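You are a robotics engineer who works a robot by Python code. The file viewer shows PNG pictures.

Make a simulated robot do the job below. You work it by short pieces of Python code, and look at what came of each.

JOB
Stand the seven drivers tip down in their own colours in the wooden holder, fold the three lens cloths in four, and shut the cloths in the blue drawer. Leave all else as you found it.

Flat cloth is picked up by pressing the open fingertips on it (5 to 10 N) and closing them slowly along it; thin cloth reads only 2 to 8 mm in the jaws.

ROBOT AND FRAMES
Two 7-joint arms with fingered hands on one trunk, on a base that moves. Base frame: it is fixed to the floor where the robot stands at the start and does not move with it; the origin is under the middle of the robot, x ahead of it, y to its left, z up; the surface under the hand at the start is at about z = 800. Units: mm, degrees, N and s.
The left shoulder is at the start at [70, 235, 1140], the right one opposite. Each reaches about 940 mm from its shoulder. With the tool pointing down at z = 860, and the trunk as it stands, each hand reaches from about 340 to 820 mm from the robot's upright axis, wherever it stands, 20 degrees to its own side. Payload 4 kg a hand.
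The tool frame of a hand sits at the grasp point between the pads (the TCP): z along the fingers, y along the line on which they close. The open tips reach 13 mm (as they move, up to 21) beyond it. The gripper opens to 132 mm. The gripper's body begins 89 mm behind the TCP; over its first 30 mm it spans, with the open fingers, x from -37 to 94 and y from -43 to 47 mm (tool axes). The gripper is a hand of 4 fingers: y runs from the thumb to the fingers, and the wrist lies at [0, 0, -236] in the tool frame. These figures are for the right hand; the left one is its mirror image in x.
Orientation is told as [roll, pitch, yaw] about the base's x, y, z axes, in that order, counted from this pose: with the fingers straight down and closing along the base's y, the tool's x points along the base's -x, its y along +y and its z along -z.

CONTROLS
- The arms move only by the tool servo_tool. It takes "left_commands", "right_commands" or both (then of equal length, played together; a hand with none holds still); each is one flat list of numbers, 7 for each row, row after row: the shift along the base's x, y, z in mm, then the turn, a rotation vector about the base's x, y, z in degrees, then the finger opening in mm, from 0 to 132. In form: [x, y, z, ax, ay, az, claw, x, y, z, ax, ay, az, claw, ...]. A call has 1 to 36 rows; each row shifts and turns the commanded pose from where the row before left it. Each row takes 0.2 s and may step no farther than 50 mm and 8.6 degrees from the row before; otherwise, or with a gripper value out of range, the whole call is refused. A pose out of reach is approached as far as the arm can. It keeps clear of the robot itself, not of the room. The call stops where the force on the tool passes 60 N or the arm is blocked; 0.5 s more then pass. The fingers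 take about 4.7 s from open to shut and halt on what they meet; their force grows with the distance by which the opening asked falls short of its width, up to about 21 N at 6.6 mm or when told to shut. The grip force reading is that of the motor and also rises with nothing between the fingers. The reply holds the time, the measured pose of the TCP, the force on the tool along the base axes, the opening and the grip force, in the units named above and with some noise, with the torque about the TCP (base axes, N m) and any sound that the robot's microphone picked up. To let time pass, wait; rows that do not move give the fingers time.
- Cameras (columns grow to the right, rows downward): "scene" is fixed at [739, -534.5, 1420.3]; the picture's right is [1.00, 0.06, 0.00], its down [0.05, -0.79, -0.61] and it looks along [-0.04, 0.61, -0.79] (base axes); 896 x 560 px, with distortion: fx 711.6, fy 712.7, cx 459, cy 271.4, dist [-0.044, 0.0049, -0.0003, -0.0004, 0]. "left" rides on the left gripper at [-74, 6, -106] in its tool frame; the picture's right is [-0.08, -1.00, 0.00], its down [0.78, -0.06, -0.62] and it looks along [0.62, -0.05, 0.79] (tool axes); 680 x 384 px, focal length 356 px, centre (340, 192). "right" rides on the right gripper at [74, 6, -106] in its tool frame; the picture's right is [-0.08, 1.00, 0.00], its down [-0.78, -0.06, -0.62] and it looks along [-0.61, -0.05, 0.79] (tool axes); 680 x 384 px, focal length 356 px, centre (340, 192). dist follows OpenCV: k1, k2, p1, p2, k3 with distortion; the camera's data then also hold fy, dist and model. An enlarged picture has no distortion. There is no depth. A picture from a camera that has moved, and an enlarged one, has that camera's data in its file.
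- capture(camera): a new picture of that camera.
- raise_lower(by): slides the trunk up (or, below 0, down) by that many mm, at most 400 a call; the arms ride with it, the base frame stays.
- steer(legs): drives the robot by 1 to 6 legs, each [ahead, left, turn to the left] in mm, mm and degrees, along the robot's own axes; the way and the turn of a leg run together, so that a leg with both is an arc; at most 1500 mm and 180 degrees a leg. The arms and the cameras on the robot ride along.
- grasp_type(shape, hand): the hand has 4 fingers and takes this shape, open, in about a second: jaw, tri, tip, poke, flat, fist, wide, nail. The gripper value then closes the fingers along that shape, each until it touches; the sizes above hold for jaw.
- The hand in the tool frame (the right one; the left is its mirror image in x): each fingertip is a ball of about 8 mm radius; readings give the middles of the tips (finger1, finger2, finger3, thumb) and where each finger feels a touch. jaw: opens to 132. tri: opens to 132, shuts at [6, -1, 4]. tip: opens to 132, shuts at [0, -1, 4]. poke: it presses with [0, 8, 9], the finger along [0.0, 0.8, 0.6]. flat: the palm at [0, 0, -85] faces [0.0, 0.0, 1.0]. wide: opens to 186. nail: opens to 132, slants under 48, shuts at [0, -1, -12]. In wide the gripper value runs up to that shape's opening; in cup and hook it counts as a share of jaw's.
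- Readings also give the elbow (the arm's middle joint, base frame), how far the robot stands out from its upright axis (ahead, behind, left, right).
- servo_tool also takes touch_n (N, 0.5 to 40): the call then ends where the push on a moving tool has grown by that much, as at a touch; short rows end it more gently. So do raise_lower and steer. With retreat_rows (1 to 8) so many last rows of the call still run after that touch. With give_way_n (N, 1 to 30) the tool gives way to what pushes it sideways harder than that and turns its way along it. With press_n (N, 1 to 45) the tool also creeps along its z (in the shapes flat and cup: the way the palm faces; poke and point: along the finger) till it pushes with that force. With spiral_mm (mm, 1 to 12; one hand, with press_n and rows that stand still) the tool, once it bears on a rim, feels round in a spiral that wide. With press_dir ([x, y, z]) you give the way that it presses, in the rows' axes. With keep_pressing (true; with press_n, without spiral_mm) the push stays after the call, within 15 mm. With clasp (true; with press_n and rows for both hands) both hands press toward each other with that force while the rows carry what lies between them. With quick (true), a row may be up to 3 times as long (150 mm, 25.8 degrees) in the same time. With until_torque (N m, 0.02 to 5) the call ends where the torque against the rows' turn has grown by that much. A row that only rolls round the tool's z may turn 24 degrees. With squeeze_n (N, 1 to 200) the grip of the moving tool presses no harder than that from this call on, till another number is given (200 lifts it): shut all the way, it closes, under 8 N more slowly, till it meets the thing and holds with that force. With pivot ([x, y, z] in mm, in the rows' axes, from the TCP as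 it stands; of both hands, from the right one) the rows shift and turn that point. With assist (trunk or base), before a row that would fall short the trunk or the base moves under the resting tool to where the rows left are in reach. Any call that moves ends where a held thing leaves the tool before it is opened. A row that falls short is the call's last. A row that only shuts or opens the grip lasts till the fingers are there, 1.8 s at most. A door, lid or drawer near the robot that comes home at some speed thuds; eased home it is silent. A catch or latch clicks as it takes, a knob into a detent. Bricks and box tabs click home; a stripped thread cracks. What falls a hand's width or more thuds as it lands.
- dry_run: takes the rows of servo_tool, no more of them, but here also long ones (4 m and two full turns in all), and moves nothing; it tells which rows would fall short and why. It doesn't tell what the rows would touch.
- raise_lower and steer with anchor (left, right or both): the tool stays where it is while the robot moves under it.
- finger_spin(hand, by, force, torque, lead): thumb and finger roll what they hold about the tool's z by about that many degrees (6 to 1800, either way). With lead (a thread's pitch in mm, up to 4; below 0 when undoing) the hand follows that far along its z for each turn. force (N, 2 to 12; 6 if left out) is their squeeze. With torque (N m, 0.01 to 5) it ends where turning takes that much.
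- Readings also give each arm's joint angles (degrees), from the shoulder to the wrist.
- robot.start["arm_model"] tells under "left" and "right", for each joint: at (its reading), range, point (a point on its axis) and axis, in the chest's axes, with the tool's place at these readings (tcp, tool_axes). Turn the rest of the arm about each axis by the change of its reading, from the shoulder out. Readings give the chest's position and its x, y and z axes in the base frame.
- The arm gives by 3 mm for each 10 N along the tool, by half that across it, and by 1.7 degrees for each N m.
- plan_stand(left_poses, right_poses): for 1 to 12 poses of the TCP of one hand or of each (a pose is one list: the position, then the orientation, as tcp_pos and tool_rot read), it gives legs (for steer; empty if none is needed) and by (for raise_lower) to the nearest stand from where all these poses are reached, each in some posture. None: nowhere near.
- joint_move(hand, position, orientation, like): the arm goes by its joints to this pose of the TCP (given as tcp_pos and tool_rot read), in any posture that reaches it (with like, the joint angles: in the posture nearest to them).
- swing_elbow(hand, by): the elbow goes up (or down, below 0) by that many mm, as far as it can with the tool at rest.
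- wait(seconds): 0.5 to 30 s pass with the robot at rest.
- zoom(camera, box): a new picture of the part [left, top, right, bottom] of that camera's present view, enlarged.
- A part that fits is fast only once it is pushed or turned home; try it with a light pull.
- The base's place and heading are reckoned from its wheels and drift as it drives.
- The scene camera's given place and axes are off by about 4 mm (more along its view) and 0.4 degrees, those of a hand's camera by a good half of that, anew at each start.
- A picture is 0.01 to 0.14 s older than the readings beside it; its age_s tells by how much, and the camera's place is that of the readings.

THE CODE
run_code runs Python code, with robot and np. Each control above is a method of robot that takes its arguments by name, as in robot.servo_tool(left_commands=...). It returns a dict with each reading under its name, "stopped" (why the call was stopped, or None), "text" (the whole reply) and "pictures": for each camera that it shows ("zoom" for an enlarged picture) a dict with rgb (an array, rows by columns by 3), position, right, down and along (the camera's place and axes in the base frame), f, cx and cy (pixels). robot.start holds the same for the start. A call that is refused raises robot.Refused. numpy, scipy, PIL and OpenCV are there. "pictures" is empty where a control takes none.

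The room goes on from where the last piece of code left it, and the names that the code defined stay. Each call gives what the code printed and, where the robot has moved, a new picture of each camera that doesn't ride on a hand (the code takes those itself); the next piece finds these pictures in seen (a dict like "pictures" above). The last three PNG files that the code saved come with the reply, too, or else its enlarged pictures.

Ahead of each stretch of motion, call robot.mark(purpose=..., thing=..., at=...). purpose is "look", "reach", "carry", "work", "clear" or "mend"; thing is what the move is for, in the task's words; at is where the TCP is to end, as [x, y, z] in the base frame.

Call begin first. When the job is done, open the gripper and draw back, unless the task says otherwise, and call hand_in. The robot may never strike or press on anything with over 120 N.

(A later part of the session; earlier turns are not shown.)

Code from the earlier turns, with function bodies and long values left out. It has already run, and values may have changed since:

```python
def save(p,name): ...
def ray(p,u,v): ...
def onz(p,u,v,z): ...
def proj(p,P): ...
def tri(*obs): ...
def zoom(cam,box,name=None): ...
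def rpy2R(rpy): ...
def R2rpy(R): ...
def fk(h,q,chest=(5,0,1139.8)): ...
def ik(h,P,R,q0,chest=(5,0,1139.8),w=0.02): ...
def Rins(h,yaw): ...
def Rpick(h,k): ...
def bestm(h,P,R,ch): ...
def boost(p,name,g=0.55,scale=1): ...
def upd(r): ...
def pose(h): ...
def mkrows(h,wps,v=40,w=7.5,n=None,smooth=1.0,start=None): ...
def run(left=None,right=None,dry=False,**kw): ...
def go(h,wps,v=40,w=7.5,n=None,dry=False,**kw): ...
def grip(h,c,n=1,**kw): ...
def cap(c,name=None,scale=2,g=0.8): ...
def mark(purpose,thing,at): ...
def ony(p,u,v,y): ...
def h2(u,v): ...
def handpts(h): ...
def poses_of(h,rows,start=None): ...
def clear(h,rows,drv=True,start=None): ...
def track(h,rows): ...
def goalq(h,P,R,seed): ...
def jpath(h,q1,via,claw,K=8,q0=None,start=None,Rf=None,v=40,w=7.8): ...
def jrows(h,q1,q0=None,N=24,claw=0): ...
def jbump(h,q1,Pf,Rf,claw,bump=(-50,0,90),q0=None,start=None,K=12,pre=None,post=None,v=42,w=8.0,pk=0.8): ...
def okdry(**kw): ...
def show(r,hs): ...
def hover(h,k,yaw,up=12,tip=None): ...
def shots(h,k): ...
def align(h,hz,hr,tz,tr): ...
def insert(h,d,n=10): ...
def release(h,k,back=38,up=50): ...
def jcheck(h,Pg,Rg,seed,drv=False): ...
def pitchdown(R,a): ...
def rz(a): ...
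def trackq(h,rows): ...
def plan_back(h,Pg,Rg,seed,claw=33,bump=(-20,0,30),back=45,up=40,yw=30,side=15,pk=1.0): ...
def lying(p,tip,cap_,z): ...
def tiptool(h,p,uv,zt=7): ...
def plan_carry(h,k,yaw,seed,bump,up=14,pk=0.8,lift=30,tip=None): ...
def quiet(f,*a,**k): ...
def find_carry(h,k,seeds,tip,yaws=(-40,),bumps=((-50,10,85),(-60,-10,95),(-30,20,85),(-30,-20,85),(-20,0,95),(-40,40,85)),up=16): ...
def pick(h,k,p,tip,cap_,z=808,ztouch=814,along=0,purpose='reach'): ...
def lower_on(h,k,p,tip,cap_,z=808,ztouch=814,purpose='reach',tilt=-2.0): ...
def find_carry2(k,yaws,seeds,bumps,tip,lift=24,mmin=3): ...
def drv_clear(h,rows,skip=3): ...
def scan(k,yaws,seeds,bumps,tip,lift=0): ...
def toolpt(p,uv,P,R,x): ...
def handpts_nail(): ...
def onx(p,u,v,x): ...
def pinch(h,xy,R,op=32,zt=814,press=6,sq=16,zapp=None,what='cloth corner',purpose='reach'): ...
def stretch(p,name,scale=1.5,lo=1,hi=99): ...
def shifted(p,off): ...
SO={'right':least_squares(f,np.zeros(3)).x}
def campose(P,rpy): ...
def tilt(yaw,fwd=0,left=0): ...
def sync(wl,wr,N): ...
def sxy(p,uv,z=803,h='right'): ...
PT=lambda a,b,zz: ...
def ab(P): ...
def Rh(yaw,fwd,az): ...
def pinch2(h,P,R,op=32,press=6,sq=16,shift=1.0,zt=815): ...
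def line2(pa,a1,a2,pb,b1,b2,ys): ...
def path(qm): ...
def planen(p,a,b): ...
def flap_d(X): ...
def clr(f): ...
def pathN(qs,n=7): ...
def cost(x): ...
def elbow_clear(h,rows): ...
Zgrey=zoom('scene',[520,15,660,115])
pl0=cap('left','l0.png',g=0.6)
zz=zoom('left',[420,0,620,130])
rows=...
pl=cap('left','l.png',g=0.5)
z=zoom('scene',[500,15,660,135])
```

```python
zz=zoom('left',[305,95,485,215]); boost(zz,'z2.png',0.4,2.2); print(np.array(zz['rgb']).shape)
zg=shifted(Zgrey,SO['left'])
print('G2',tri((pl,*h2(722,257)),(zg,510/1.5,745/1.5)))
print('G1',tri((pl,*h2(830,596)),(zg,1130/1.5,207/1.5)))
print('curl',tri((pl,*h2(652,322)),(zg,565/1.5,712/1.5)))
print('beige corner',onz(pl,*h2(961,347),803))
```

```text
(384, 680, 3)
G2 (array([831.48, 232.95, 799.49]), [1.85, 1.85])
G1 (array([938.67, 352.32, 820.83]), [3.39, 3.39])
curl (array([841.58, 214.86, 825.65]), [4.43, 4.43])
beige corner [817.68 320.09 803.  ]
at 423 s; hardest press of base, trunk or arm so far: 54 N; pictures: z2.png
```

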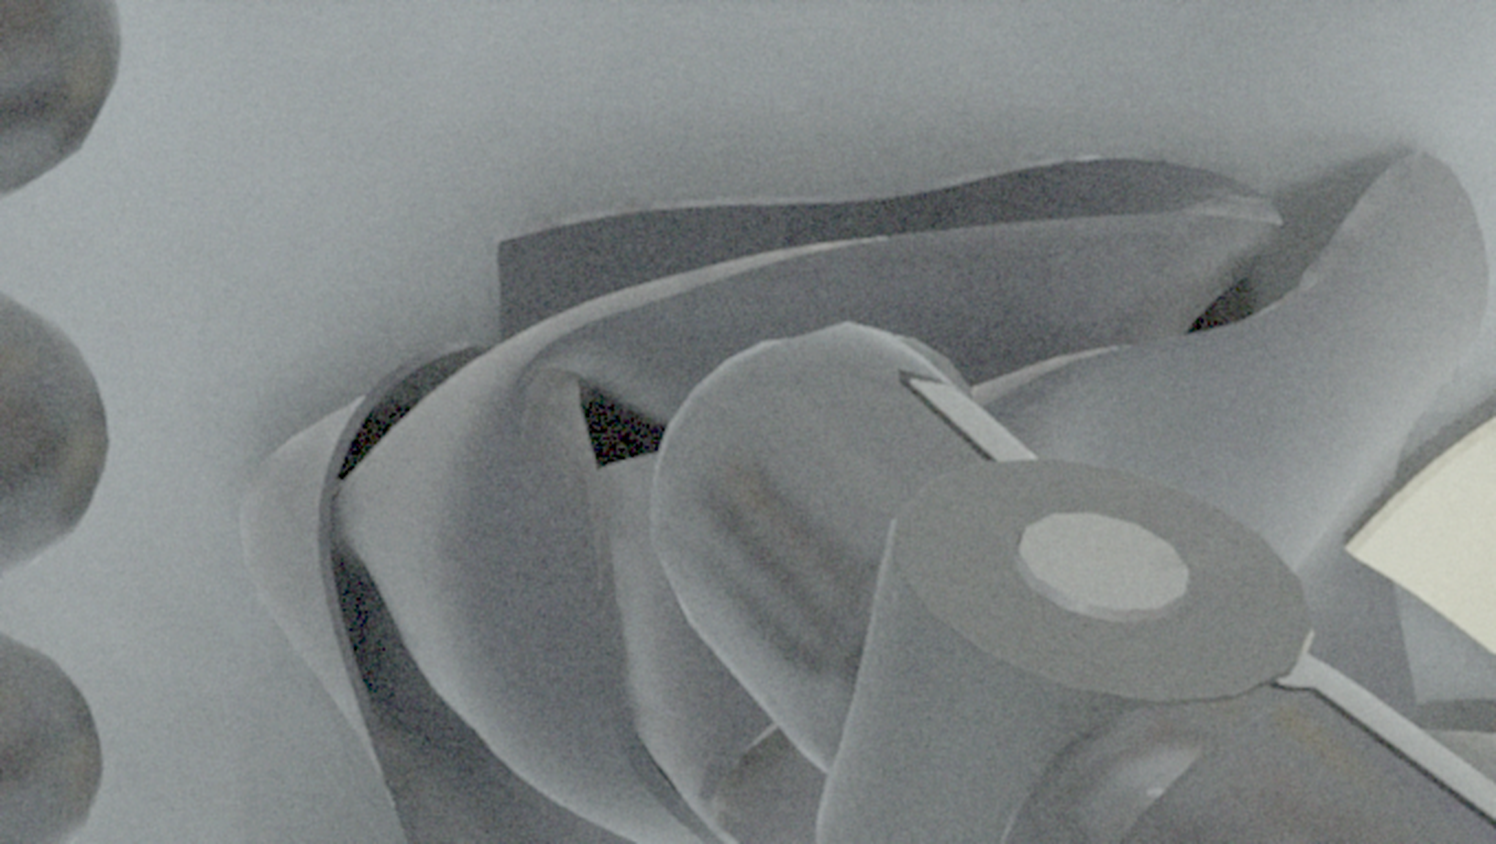

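```python
def curve3(pa,ptsA,pb,polyB,zr=(800,880)):
    polyB=np.array(polyB,float); dense=np.vstack([np.linspace(a,b,30) for a,b in zip(polyB[:-1],polyB[1:])]); out=[]
    for uv in ptsA:
        best=min((np.linalg.norm(dense-proj(pb,onz(pa,*uv,zz_)),axis=1).min(),zz_) for zz_ in np.arange(*zr,0.5)); out.append(onz(pa,*uv,best[1])); print(np.round(uv),round(best[0],1),out[-1].round(1))
    return out
polyB=[h2(*q) for q in ((700,291),(680,305),(671,330),(676,370),(690,415),(712,465),(731,502),(780,550),(830,596))]
E=curve3(zg,[(a/1.5,b/1.5) for a,b in ((590,708),(640,690),(720,642),(800,585),(900,520),(1000,460),(1080,440),(1120,350))],pl,polyB)
polyU=[h2(*q) for q in ((674,335),(690,375),(715,405),(760,432),(810,448))]
U=curve3(zg,[(a/1.5,b/1.5) for a,b in ((640,690),(700,650),(760,610))],pl,polyU)
```

```text
[393. 472.] 0.2 [843.6 224.4 815.5]
[427. 460.] 0.5 [851.1 225.6 818.5]
[480. 428.] 0.4 [864.  235.9 820.5]
[533. 390.] 0.4 [877.2 248.6 822.5]
[600. 347.] 0.4 [894.9 268.5 821. ]
[667. 307.] 0.3 [914.2 293.  815.5]
[720. 293.] 0.4 [931.8 316.  803.5]
[747. 233.] 0.1 [940.2 338.3 806. ]
[427. 460.] 1.4 [851.3 226.9 817.5]
[467. 433.] 0.2 [861.4 237.5 817.5]
[507. 407.] 0.2 [872.5 253.6 813.5]
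at 423 s; hardest press of base, trunk or arm so far: 54 N; pictures: none, as the robot has not moved
```

```python
def handpts(h,P,R,op=30):
    s_=1 if h=='right' else -1; o=op/2
    pts=[(sx*32,y,z_) for sx in (-1,1) for y,z_ in ((o+17,8),(o+33,-15),(o*0.7+50,-48),(47,-100))]+[(sx*12,y,z_) for sx in (-1,1) for y,z_ in ((-o-19,8),(-o-36,-15),(-o*0.7-58,-48),(-47,-100))]
    pts+=[(-s_*66,y,z_) for y in (-26,26) for z_ in (-118,-157)]+[(s_*98,y,z_) for y in (-12,24) for z_ in (-96,-128)]+[(62*np.cos(a),62*np.sin(a),-236) for a in np.arange(0,6.2,0.5)]
    return np.array(P)+np.array(pts,float)@R.T
print('wall',[sxy(Zgrey,(a/1.5,b/1.5),801,'left').round() for a,b in ((1138,840),(1105,500),(1078,240))], onz(pl,*h2(600,452),801).round(),onz(pl,*h2(900,577),801).round())
for fwd in (20,28):
    Rg=tilt(230,fwd); X=handpts('left',[886,259,821],Rg,24); print(fwd,X[:,0].max().round(),X[:,2].min().round())
    tips=np.array([886,259,821])+np.array([[-23,20,5],[0,20,5],[23,20,5],[0,-22,4]])@Rg.T; print(tips.round())
okdry(left=mkrows('left',[([868,257,870],Rg,24),([886,259,821],Rg,24)]))
```

```text
wall [array([932., 215., 801.]), array([935., 303., 801.]), array([938., 377., 801.])] [924. 234. 801.] [929. 387. 801.]
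20 933.0 803.0
[[888. 229. 816.]
 [902. 246. 822.]
 [916. 264. 827.]
 [872. 273. 811.]]
28 928.0 799.0
[[889. 229. 817.]
 [902. 246. 824.]
 [915. 264. 831.]
 [873. 273. 810.]]
every row is in reach
left fingertips at the last pose, as now bent (base frame): [[890.0, 227.0, 817.0], [904.0, 244.0, 825.0], [917.0, 262.0, 832.0], [871.0, 275.0, 809.0]]
at 423 s; hardest press of base, trunk or arm so far: 54 N; pictures: scene
```

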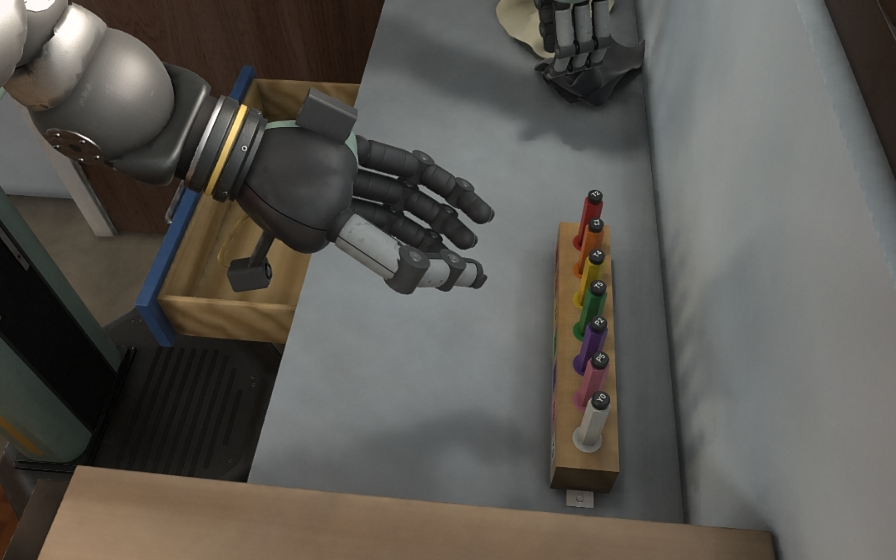

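```python
print(curve3(zg,[(205/1.5,462/1.5),(270/1.5,490/1.5)],pl,[h2(*q) for q in ((920,240),(945,252),(965,255),(985,238),(998,250),(1000,275))],zr=(798,850)))
Rg=rpy2R([0,0,203])
mark('reach','grey cloth',[795,287,816])
rows=mkrows('left',[([797,272,865],Rg,46),([795,287,845],Rg,46),([795,287,817],Rg,46)],v=20)
if okdry(left=rows):
    r=run(left=rows); pl=cap('left','l0.png',g=0.5)
    r=run(left=[[0,0,0,0,0,0,c] for c in (38,30,22,14,6,0,0)],squeeze_n=8); print(r['left_fingertips'])
pl=cap('left','l.png',g=0.5)
```

```text
[137. 308.] 0.1 [783.4 299.2 804.5]
[180. 327.] 3.6 [794.1 289.5 806.5]
[array([783.43, 299.19, 804.5 ]), array([794.11, 289.53, 806.5 ])]
every row is in reach
left fingertips at the last pose, as now bent (base frame): [[782.0, 258.0, 812.0], [804.0, 266.0, 812.0], [825.0, 275.0, 812.0], [785.0, 309.0, 813.0]]
t 425.0 stopped: None
  left [795.1, 287.3, 817.2] [-0.2, -0.1, -156.9] F [0.1, 0.3, 1.2] op 44.2 g 0.0 q [104, 24, -126, 59, -70, 26, 59] el [517, 358, 1199]
t 427.1 stopped: None
  left [795.3, 287.1, 816.9] [-0.2, -0.1, -156.9] F [0.2, 0.1, 0.0] op 18.2 g 8.6 q [104, 24, -126, 59, -70, 26, 59] el [518, 357, 1199]
   ['left_mean force: [0.15, -0.01, 0.58]', 'right_mean force: [-0.27, -0.78, 0.29]']
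[[-22.8, 14.9, 4.0], [0.3, 14.8, 3.9], [22.8, 15.6, 3.8], [-0.5, -12.5, 1.0]]
at 427 s; hardest press of base, trunk or arm so far: 54 N; pictures: scene, l0.png, l.png
```

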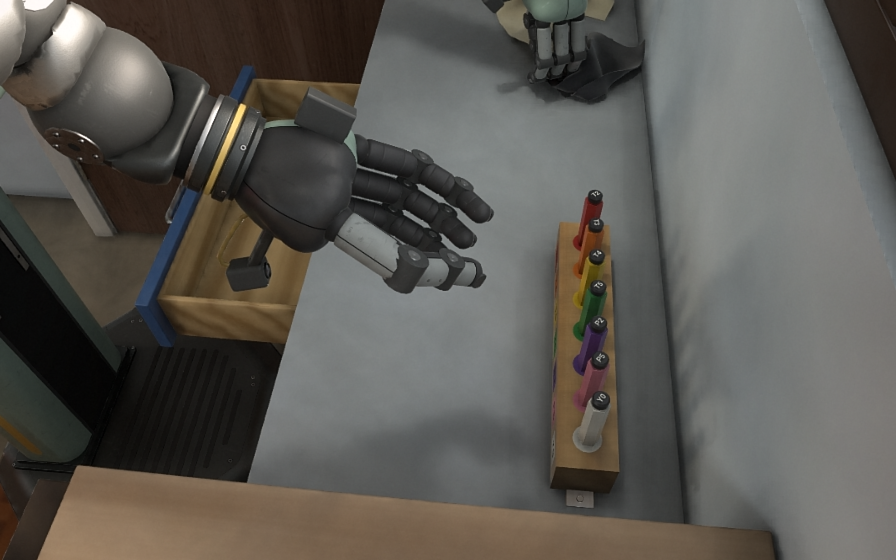

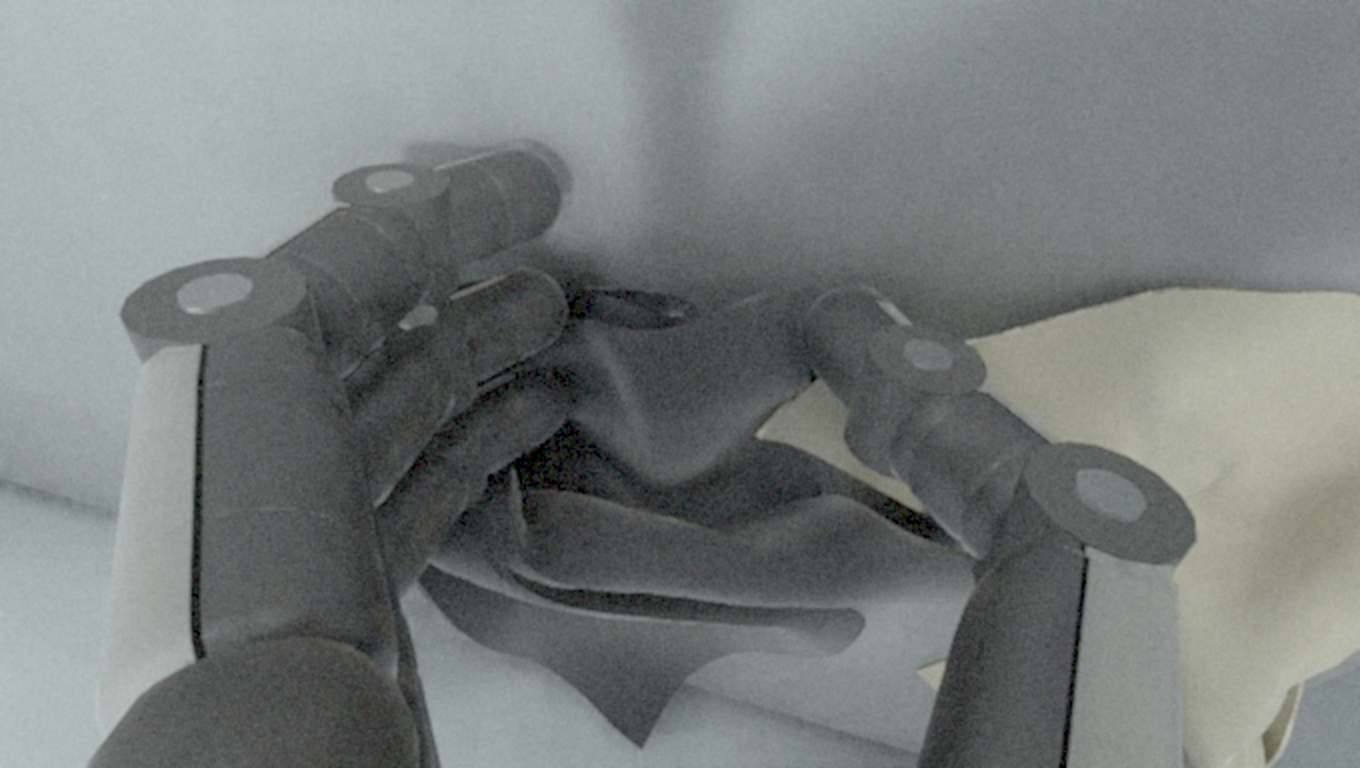

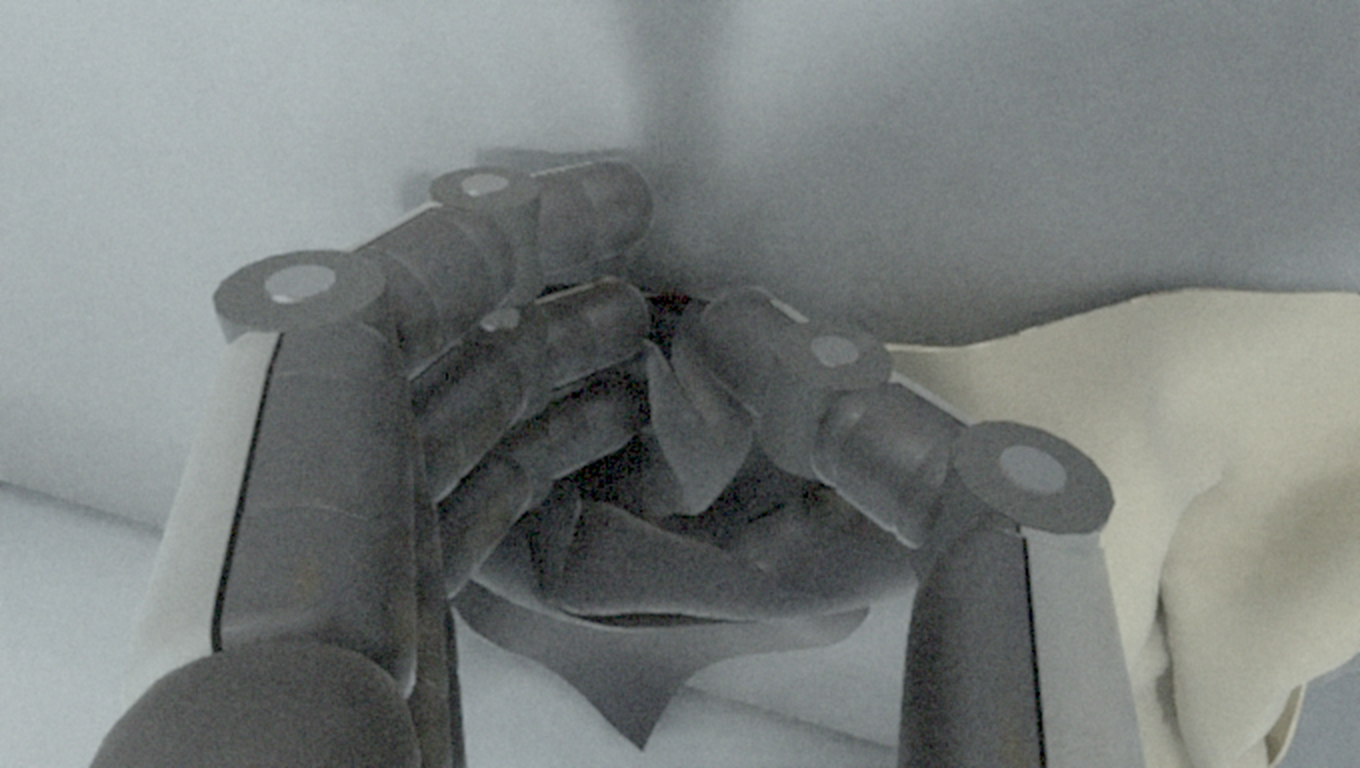

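```python
r=run(left=[[0,0,-1,0,0,0,0]]+[[0,0,0,0,0,0,0]]*6); print(r['left_fingertips'])
pl=cap('left','l.png',g=0.5)
```

```text
t 428.6 stopped: None
  left [795.2, 287.6, 815.8] [-0.2, -0.1, -156.9] F [0.2, -0.1, 1.3] op 9.1 g 8.1 q [104, 24, -126, 59, -70, 26, 59] el [518, 358, 1198]
   ['left_mean force: [0.26, -0.07, 1.3]', 'right_mean force: [-0.28, -0.8, 0.29]']
[[-22.8, 8.5, 3.6], [0.3, 11.2, 3.8], [22.3, 10.1, 4.4], [0.7, -8.0, 0.8]]
at 429 s; hardest press of base, trunk or arm so far: 54 N; pictures: scene, l.png
```

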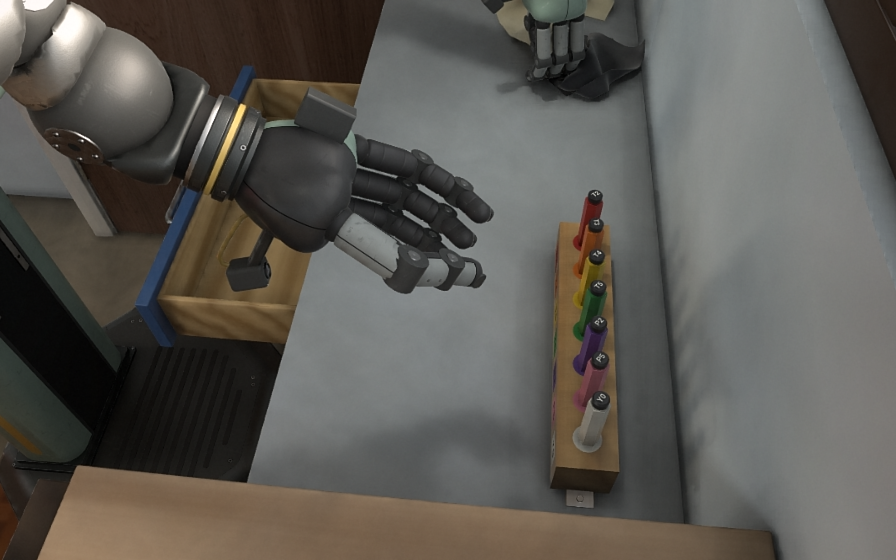

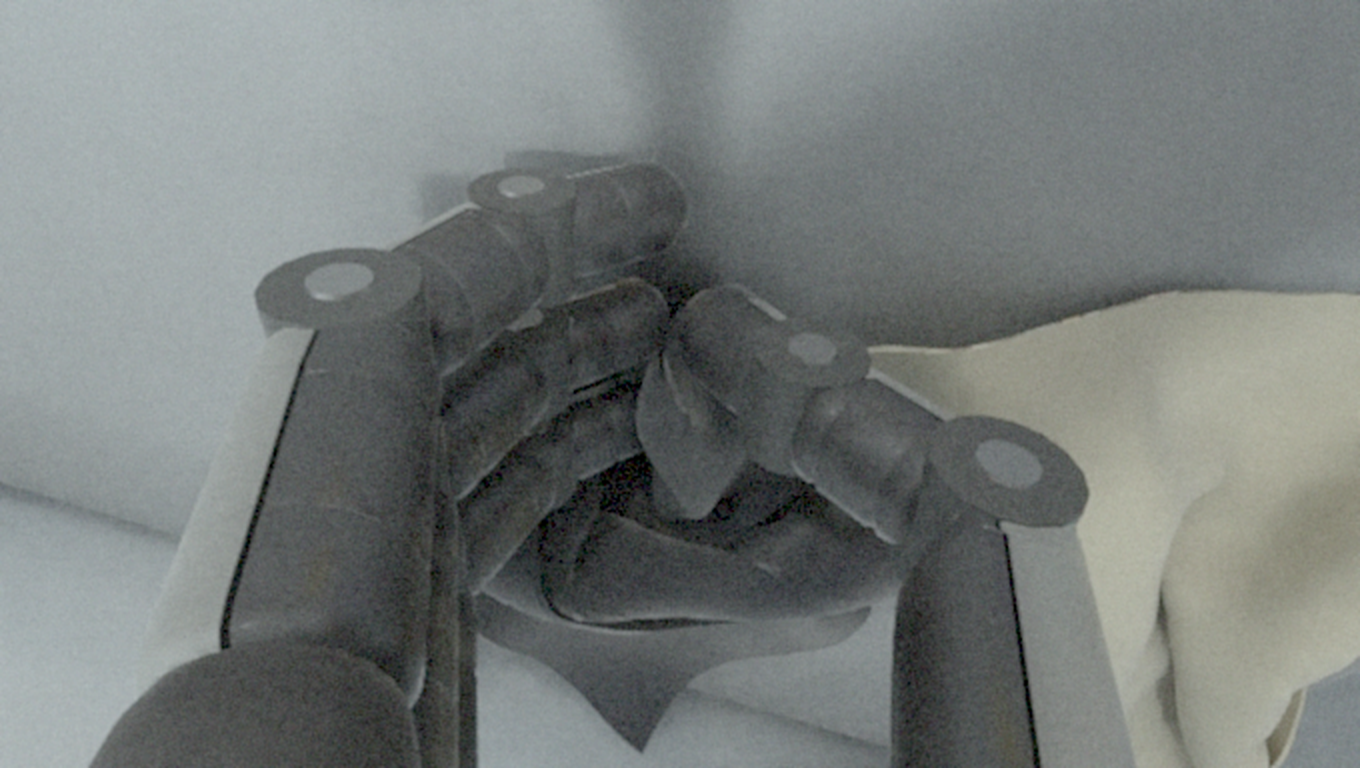

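```python
mark('carry','grey cloth',[660,150,930])
rows=mkrows('left',[([785,275,840],Rg,0),([740,220,880],rpy2R([0,0,195]),0),([670,150,930],rpy2R([0,0,180]),0)],v=22)
if okdry(left=rows): r=run(left=rows)
pl=cap('left','l.png',g=0.5); z=zoom('scene',[380,0,660,200]); boost(z,'z1.png',0.5,1.3)
```

```text
every row is in reach
left fingertips at the last pose, as now bent (base frame): [[647.0, 141.0, 926.0], [670.0, 139.0, 926.0], [693.0, 140.0, 926.0], [670.0, 158.0, 929.0]]
t 431.6 stopped: None
  left [669.4, 149.4, 930.3] [0.4, 0.2, 180.0] F [0.1, 0.1, -0.2] op 7.0 g 7.8 q [122, 26, -117, 98, -73, 26, 69] el [478, 370, 1295]
at 433 s; hardest press of base, trunk or arm so far: 54 N; pictures: scene, l.png, z1.png
```

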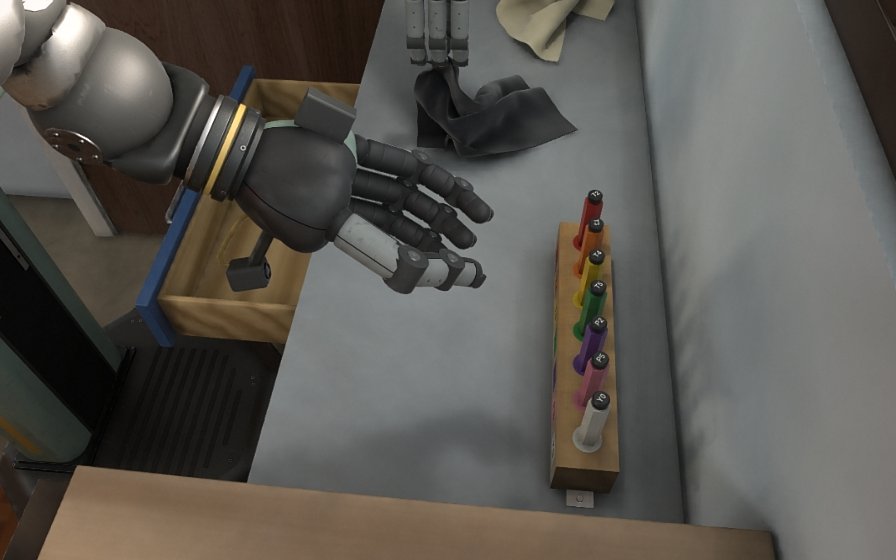

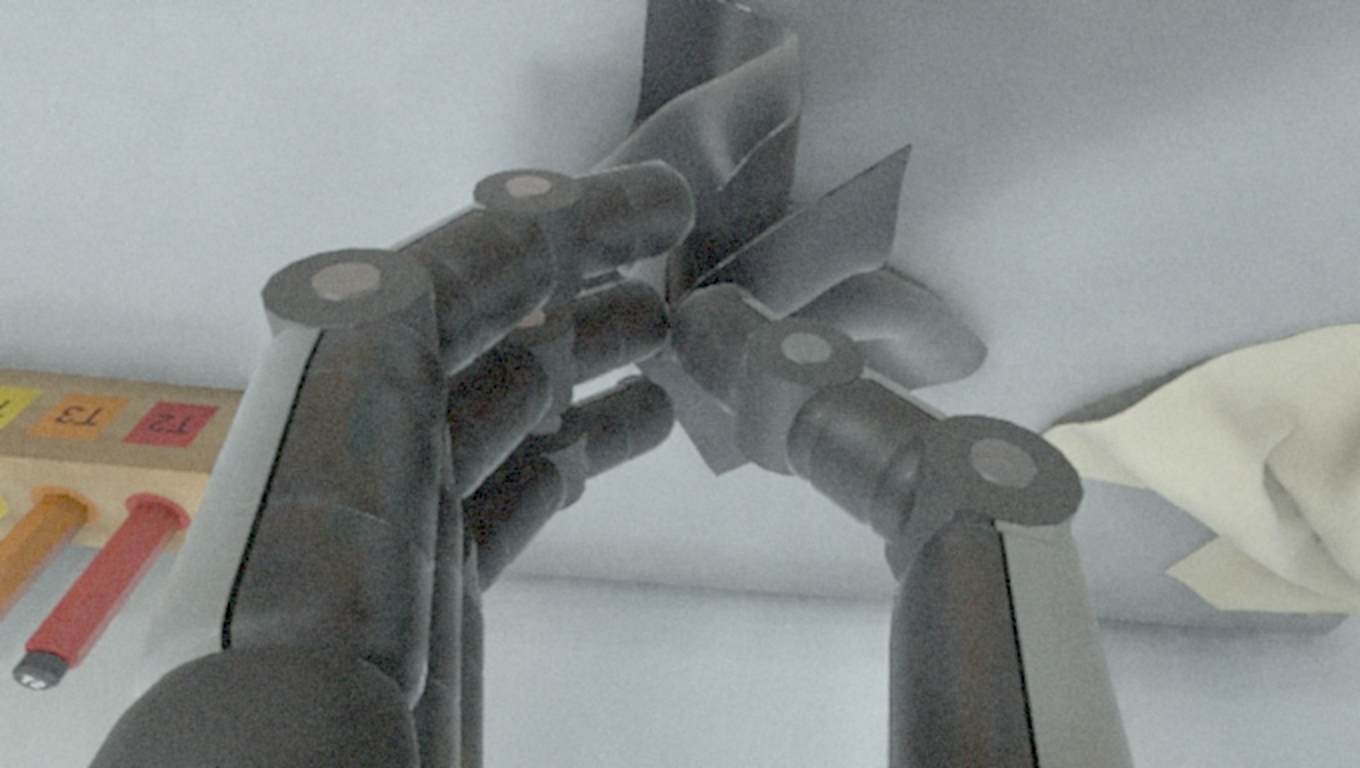

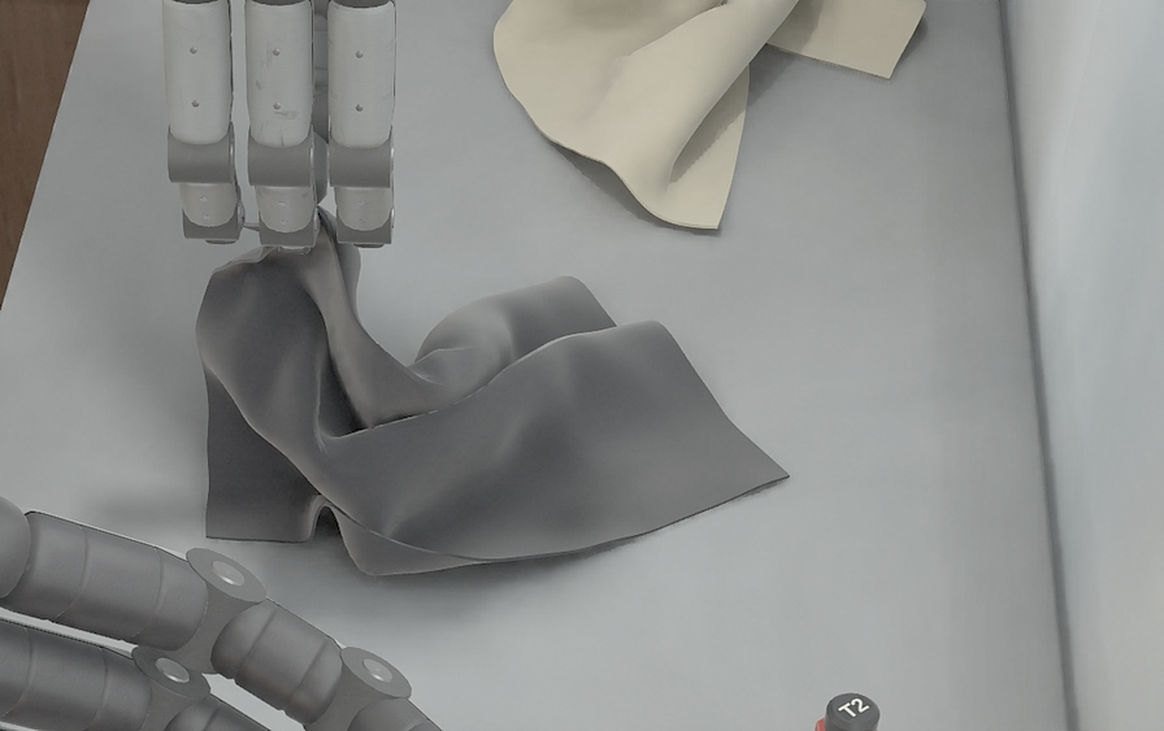

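```python
zs=shifted(z,SO['left']); Pl=pose('left')[0]
for zz_ in (920,900,880,860,840,820): X=onz(pl,*h2(910,145),zz_); print('G3?',X.round(),np.linalg.norm(X-Pl).round(),(np.array(proj(zs,X))*1.3).round())
print('G1',tri((pl,*h2(718,475)),(zs,789/1.3,476/1.3)))
for zz_ in (802,810,820,830): X=onz(zs,207/1.3,537/1.3,zz_); print('G2?',X.round(),np.linalg.norm(X-Pl).round(),np.round(2*np.array(proj(pl,X))))
zz=zoom('left',[280,0,520,200]); boost(zz,'z2.png',0.4,2)
z3=zoom('scene',[400,50,520,170]); boost(z3,'z3.png',0.4,1.5)
```

```text
G3? [634. 185. 920.] 51.0 [206. 159.]
G3? [641. 192. 900.] 59.0 [230. 199.]
G3? [647. 198. 880.] 74.0 [254. 238.]
G3? [654. 205. 860.] 91.0 [276. 275.]
G3? [661. 212. 840.] 110.0 [297. 310.]
G3? [667. 219. 820.] 130.0 [318. 344.]
G1 (array([838.5 , 180.74, 797.71]), [2.15, 2.15])
G2? [634. 133. 802.] 134.0 [636. -13.]
G2? [635. 125. 810.] 127.0 [603.  -6.]
G2? [637. 114. 820.] 120.0 [560.   4.]
G2? [638. 103. 830.] 115.0 [513.  15.]
at 434 s; hardest press of base, trunk or arm so far: 54 N; pictures: z2.png, z3.png
```

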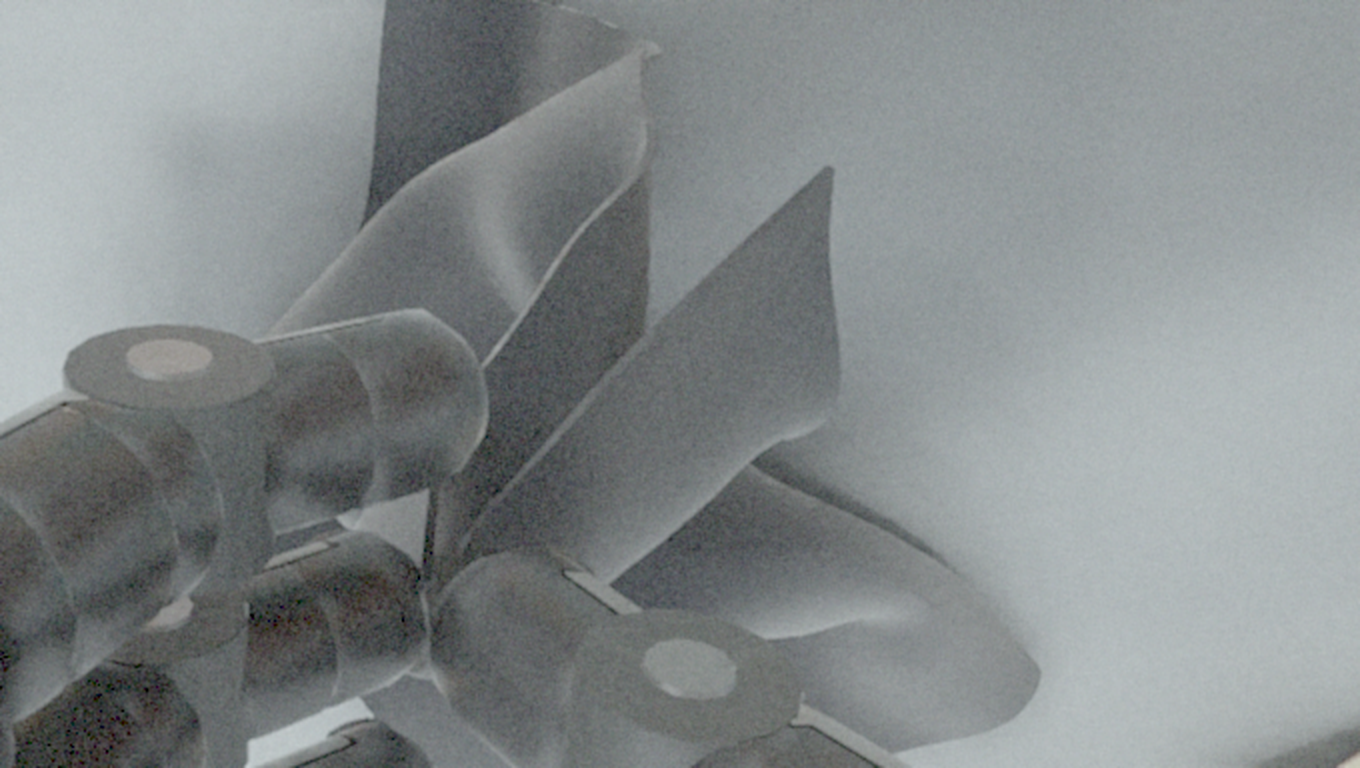

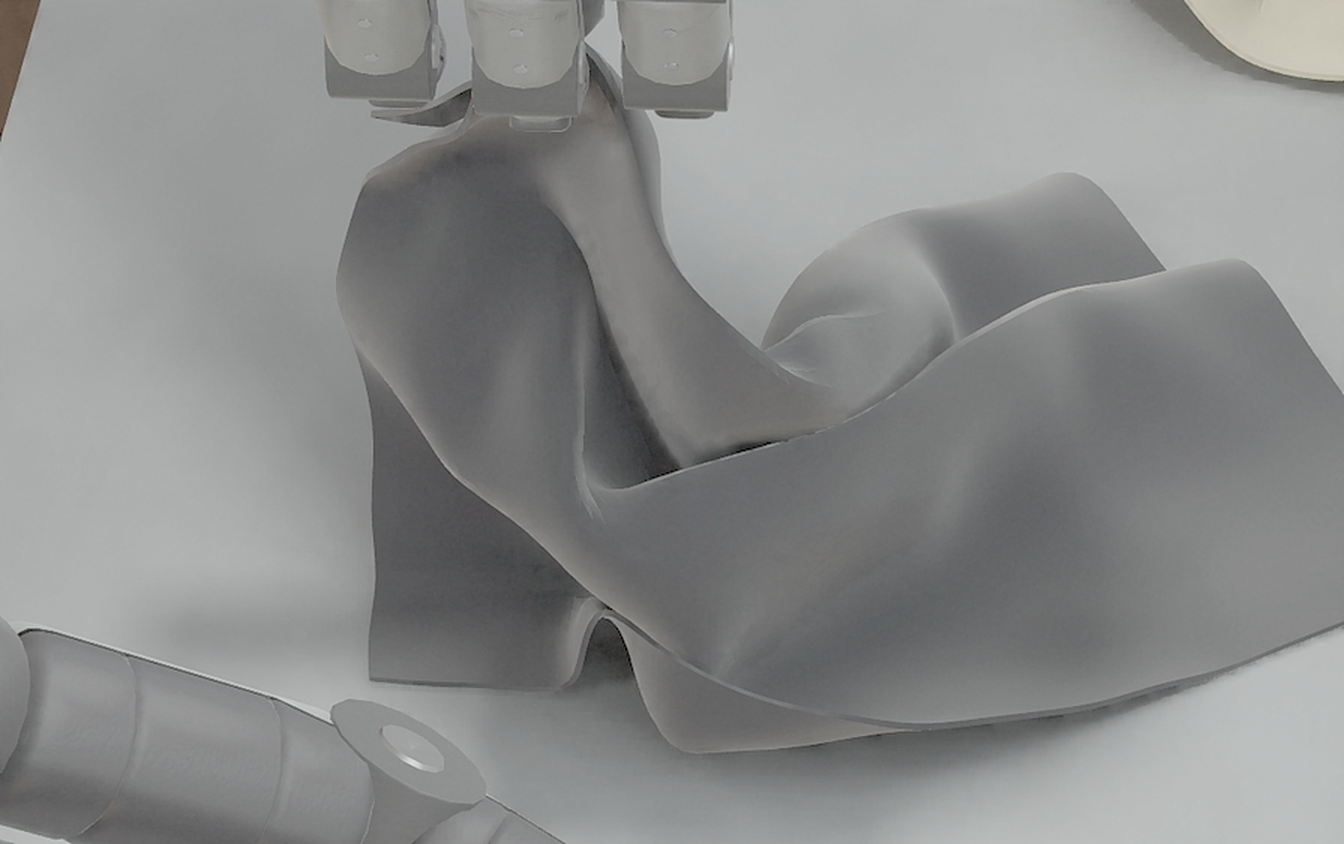

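```python
mark('reach','grey cloth corner',[690,60,900])
Ra=Rh(0,68,8)
wl=[(np.array([690,120,985]),rpy2R([0,0,180]),0),(np.array([722,85,1032]),rpy2R([0,0,180]),0)]
wr=[(np.array([640,-130,990]),Rh(10,62,4),24),(np.array([610,10,925]),Ra,24)]
rw=sync(wl,wr,14)
if okdry(**rw) and elbow_clear('right',rw['right'])>20: r=run(**rw)
pl=cap('left','l.png',g=0.5); pr=cap('right','r.png',g=0.5); z=zoom('scene',[360,0,640,220]); boost(z,'z1.png',0.45,1.4)
```

```text
left max step 11.1 0.1
right max step 27.7 1.8
right hand would fall short: row 5, 6, 7, 8 (row 5: joint 4, 5 at its end (1 is at the shoulder); short by 19.0 mm and 1.0 degrees; another posture of the arm reaches the last pose; with assist the robot looks for a place from which the rows are in reach)
left fingertips at the last pose, as now bent (base frame): [[699.0, 78.0, 1028.0], [722.0, 74.0, 1027.0], [745.0, 77.0, 1028.0], [722.0, 91.0, 1031.0]]
right fingertips at the last pose, as now bent (base frame): [[604.0, 30.0, 901.0], [612.0, 31.0, 923.0], [620.0, 32.0, 944.0], [617.0, -12.0, 923.0]]
at 434 s; hardest press of base, trunk or arm so far: 54 N; pictures: scene, l.png, r.png, z1.png
```

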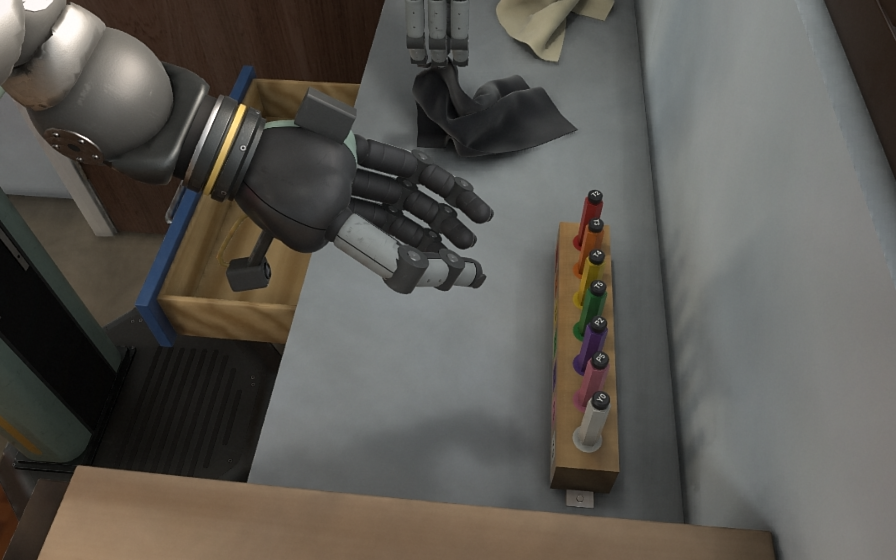

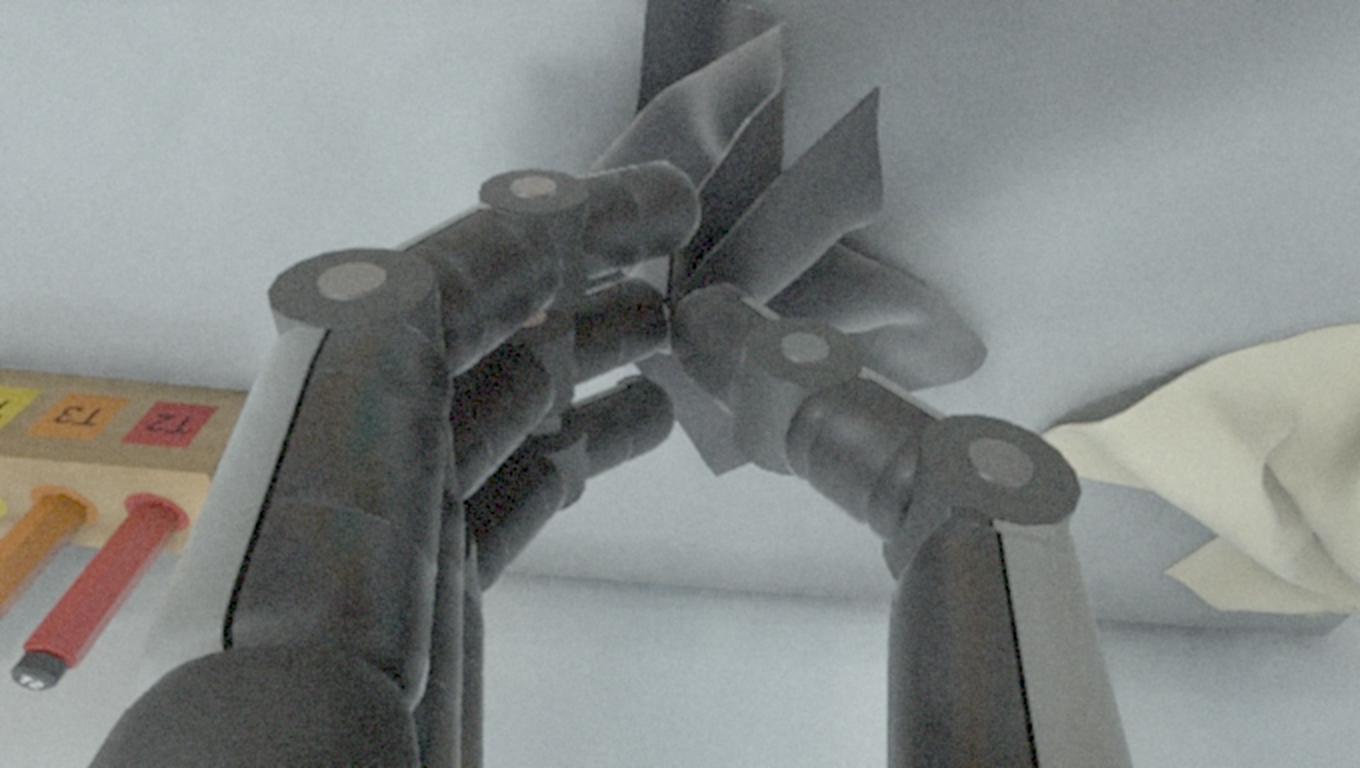

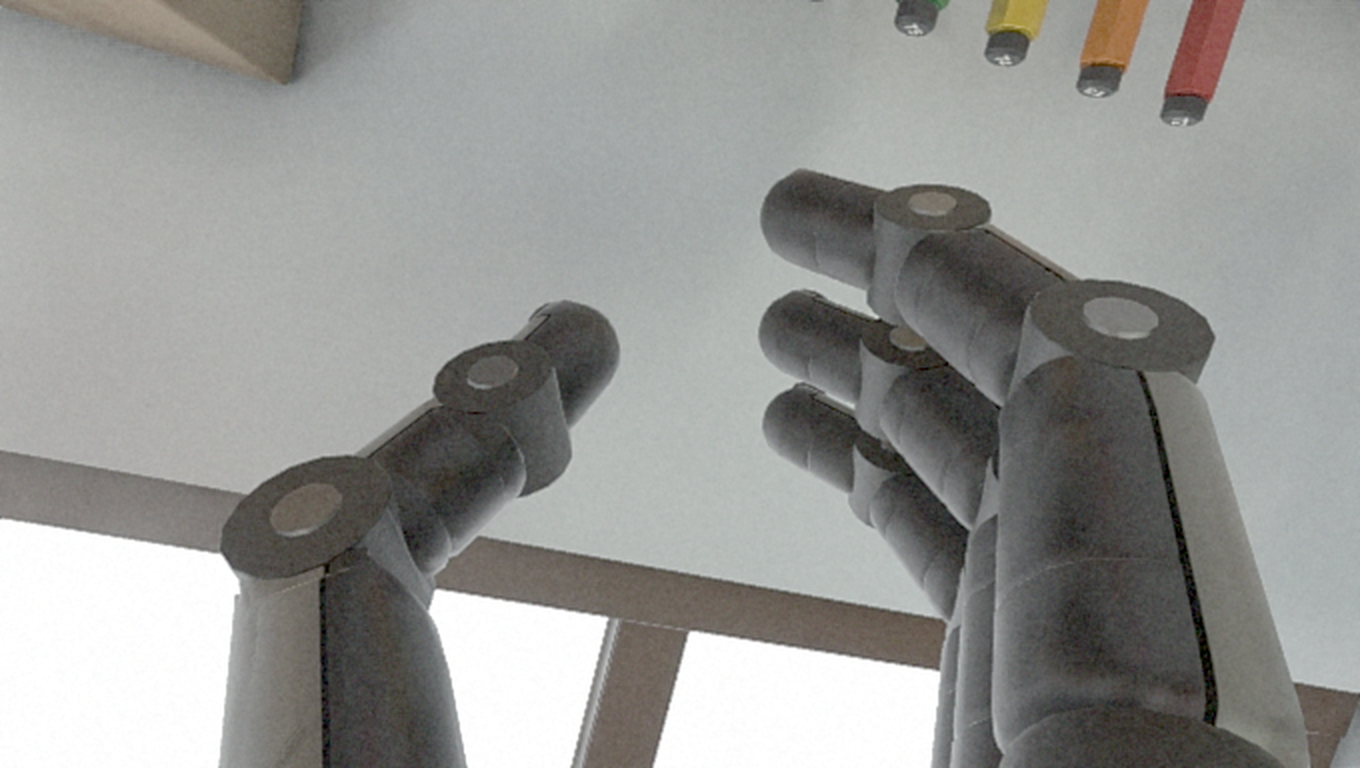

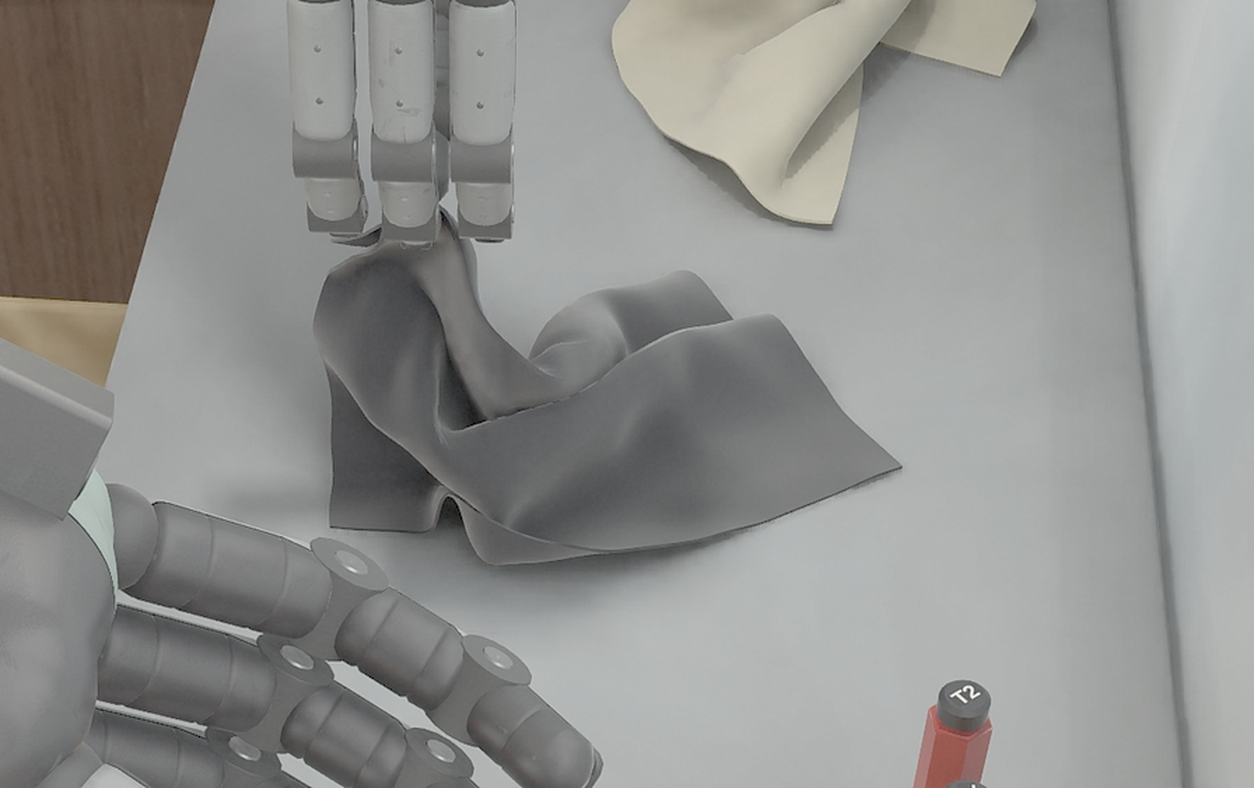

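```python
Ra=Rh(0,66,5)
wl=[(np.array([705,120,985]),rpy2R([0,0,180]),0),(np.array([750,90,1032]),rpy2R([0,0,180]),0)]
wr=[(np.array([695,-110,990]),Rh(10,60,0),24),(np.array([640,20,925]),Ra,24)]
rw=sync(wl,wr,14)
if okdry(**rw) and elbow_clear('right',rw['right'])>20:
    r=run(**rw)
    pl=cap('left','l.png',g=0.5); pr=cap('right','r.png',g=0.5); z=zoom('scene',[360,0,640,220]); boost(z,'z1.png',0.45,1.4)
```

```text
left max step 11.8 0.1
right max step 27.0 1.8
right hand would fall short: row 13, 14 (row 13: the arm would meet the robot's body; short by 10.0 mm and 1.0 degrees; another posture of the arm reaches the last pose; with assist the robot looks for a place from which the rows are in reach)
left fingertips at the last pose, as now bent (base frame): [[727.0, 84.0, 1028.0], [750.0, 79.0, 1027.0], [773.0, 82.0, 1028.0], [750.0, 96.0, 1031.0]]
right fingertips at the last pose, as now bent (base frame): [[634.0, 40.0, 901.0], [643.0, 41.0, 923.0], [652.0, 42.0, 944.0], [646.0, -3.0, 923.0]]
at 434 s; hardest press of base, trunk or arm so far: 54 N; pictures: scene
```

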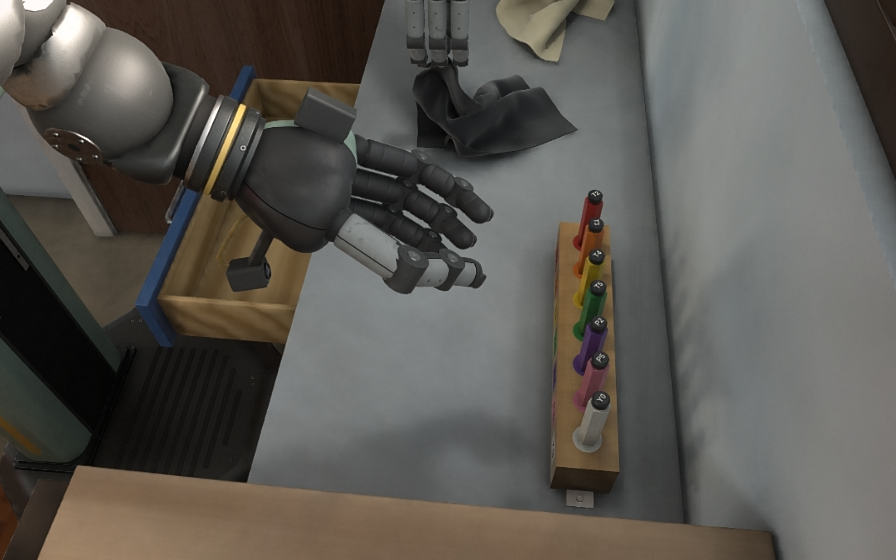

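```python
import io,contextlib
def tryit(**rw):
    b=io.StringIO()
    with contextlib.redirect_stdout(b): r_=run(dry=True,**rw)
    t=r_['text']; return 'OK' if 'fall short' not in t else t[:170]
for az,fwd in ((5,55),(15,60),(25,66),(30,55)):
    Ra=Rh(0,fwd,az); G=np.array([725,65,905.])
    with contextlib.redirect_stdout(io.StringIO()):
        rw=sync([(np.array([705,120,985]),rpy2R([0,0,180]),0)]+[(np.array([750,90,1032]),rpy2R([0,0,180]),0)]*2,[(np.array([705,-110,990]),Rh(10,58,az/2),24),(G-70*Ra[:,2],Ra,24),(G,Ra,24)],21)
    print(az,fwd,tryit(**rw)); elbow_clear('right',rw['right'])
```

```text
5 55 OK
elbow: flap 152 left wall 711 q end [ 113.   -4. -119.  106.  -69.  -39.  107.] [ 515. -180. 1262.]
15 60 OK
elbow: flap 152 left wall 772 q end [ 106.    8. -115.  112.  -60.  -53.   86.] [ 529. -247. 1225.]
25 66 OK
elbow: flap 139 left wall 856 q end [ 105.   18. -123.  118.  -22.  -59.   49.] [ 523. -313. 1211.]
30 55 OK
elbow: flap 125 left wall 889 q end [  99.   24. -107.  115.  -39.  -43.   45.] [ 518. -346. 1180.]
at 434 s; hardest press of base, trunk or arm so far: 54 N; pictures: scene
```

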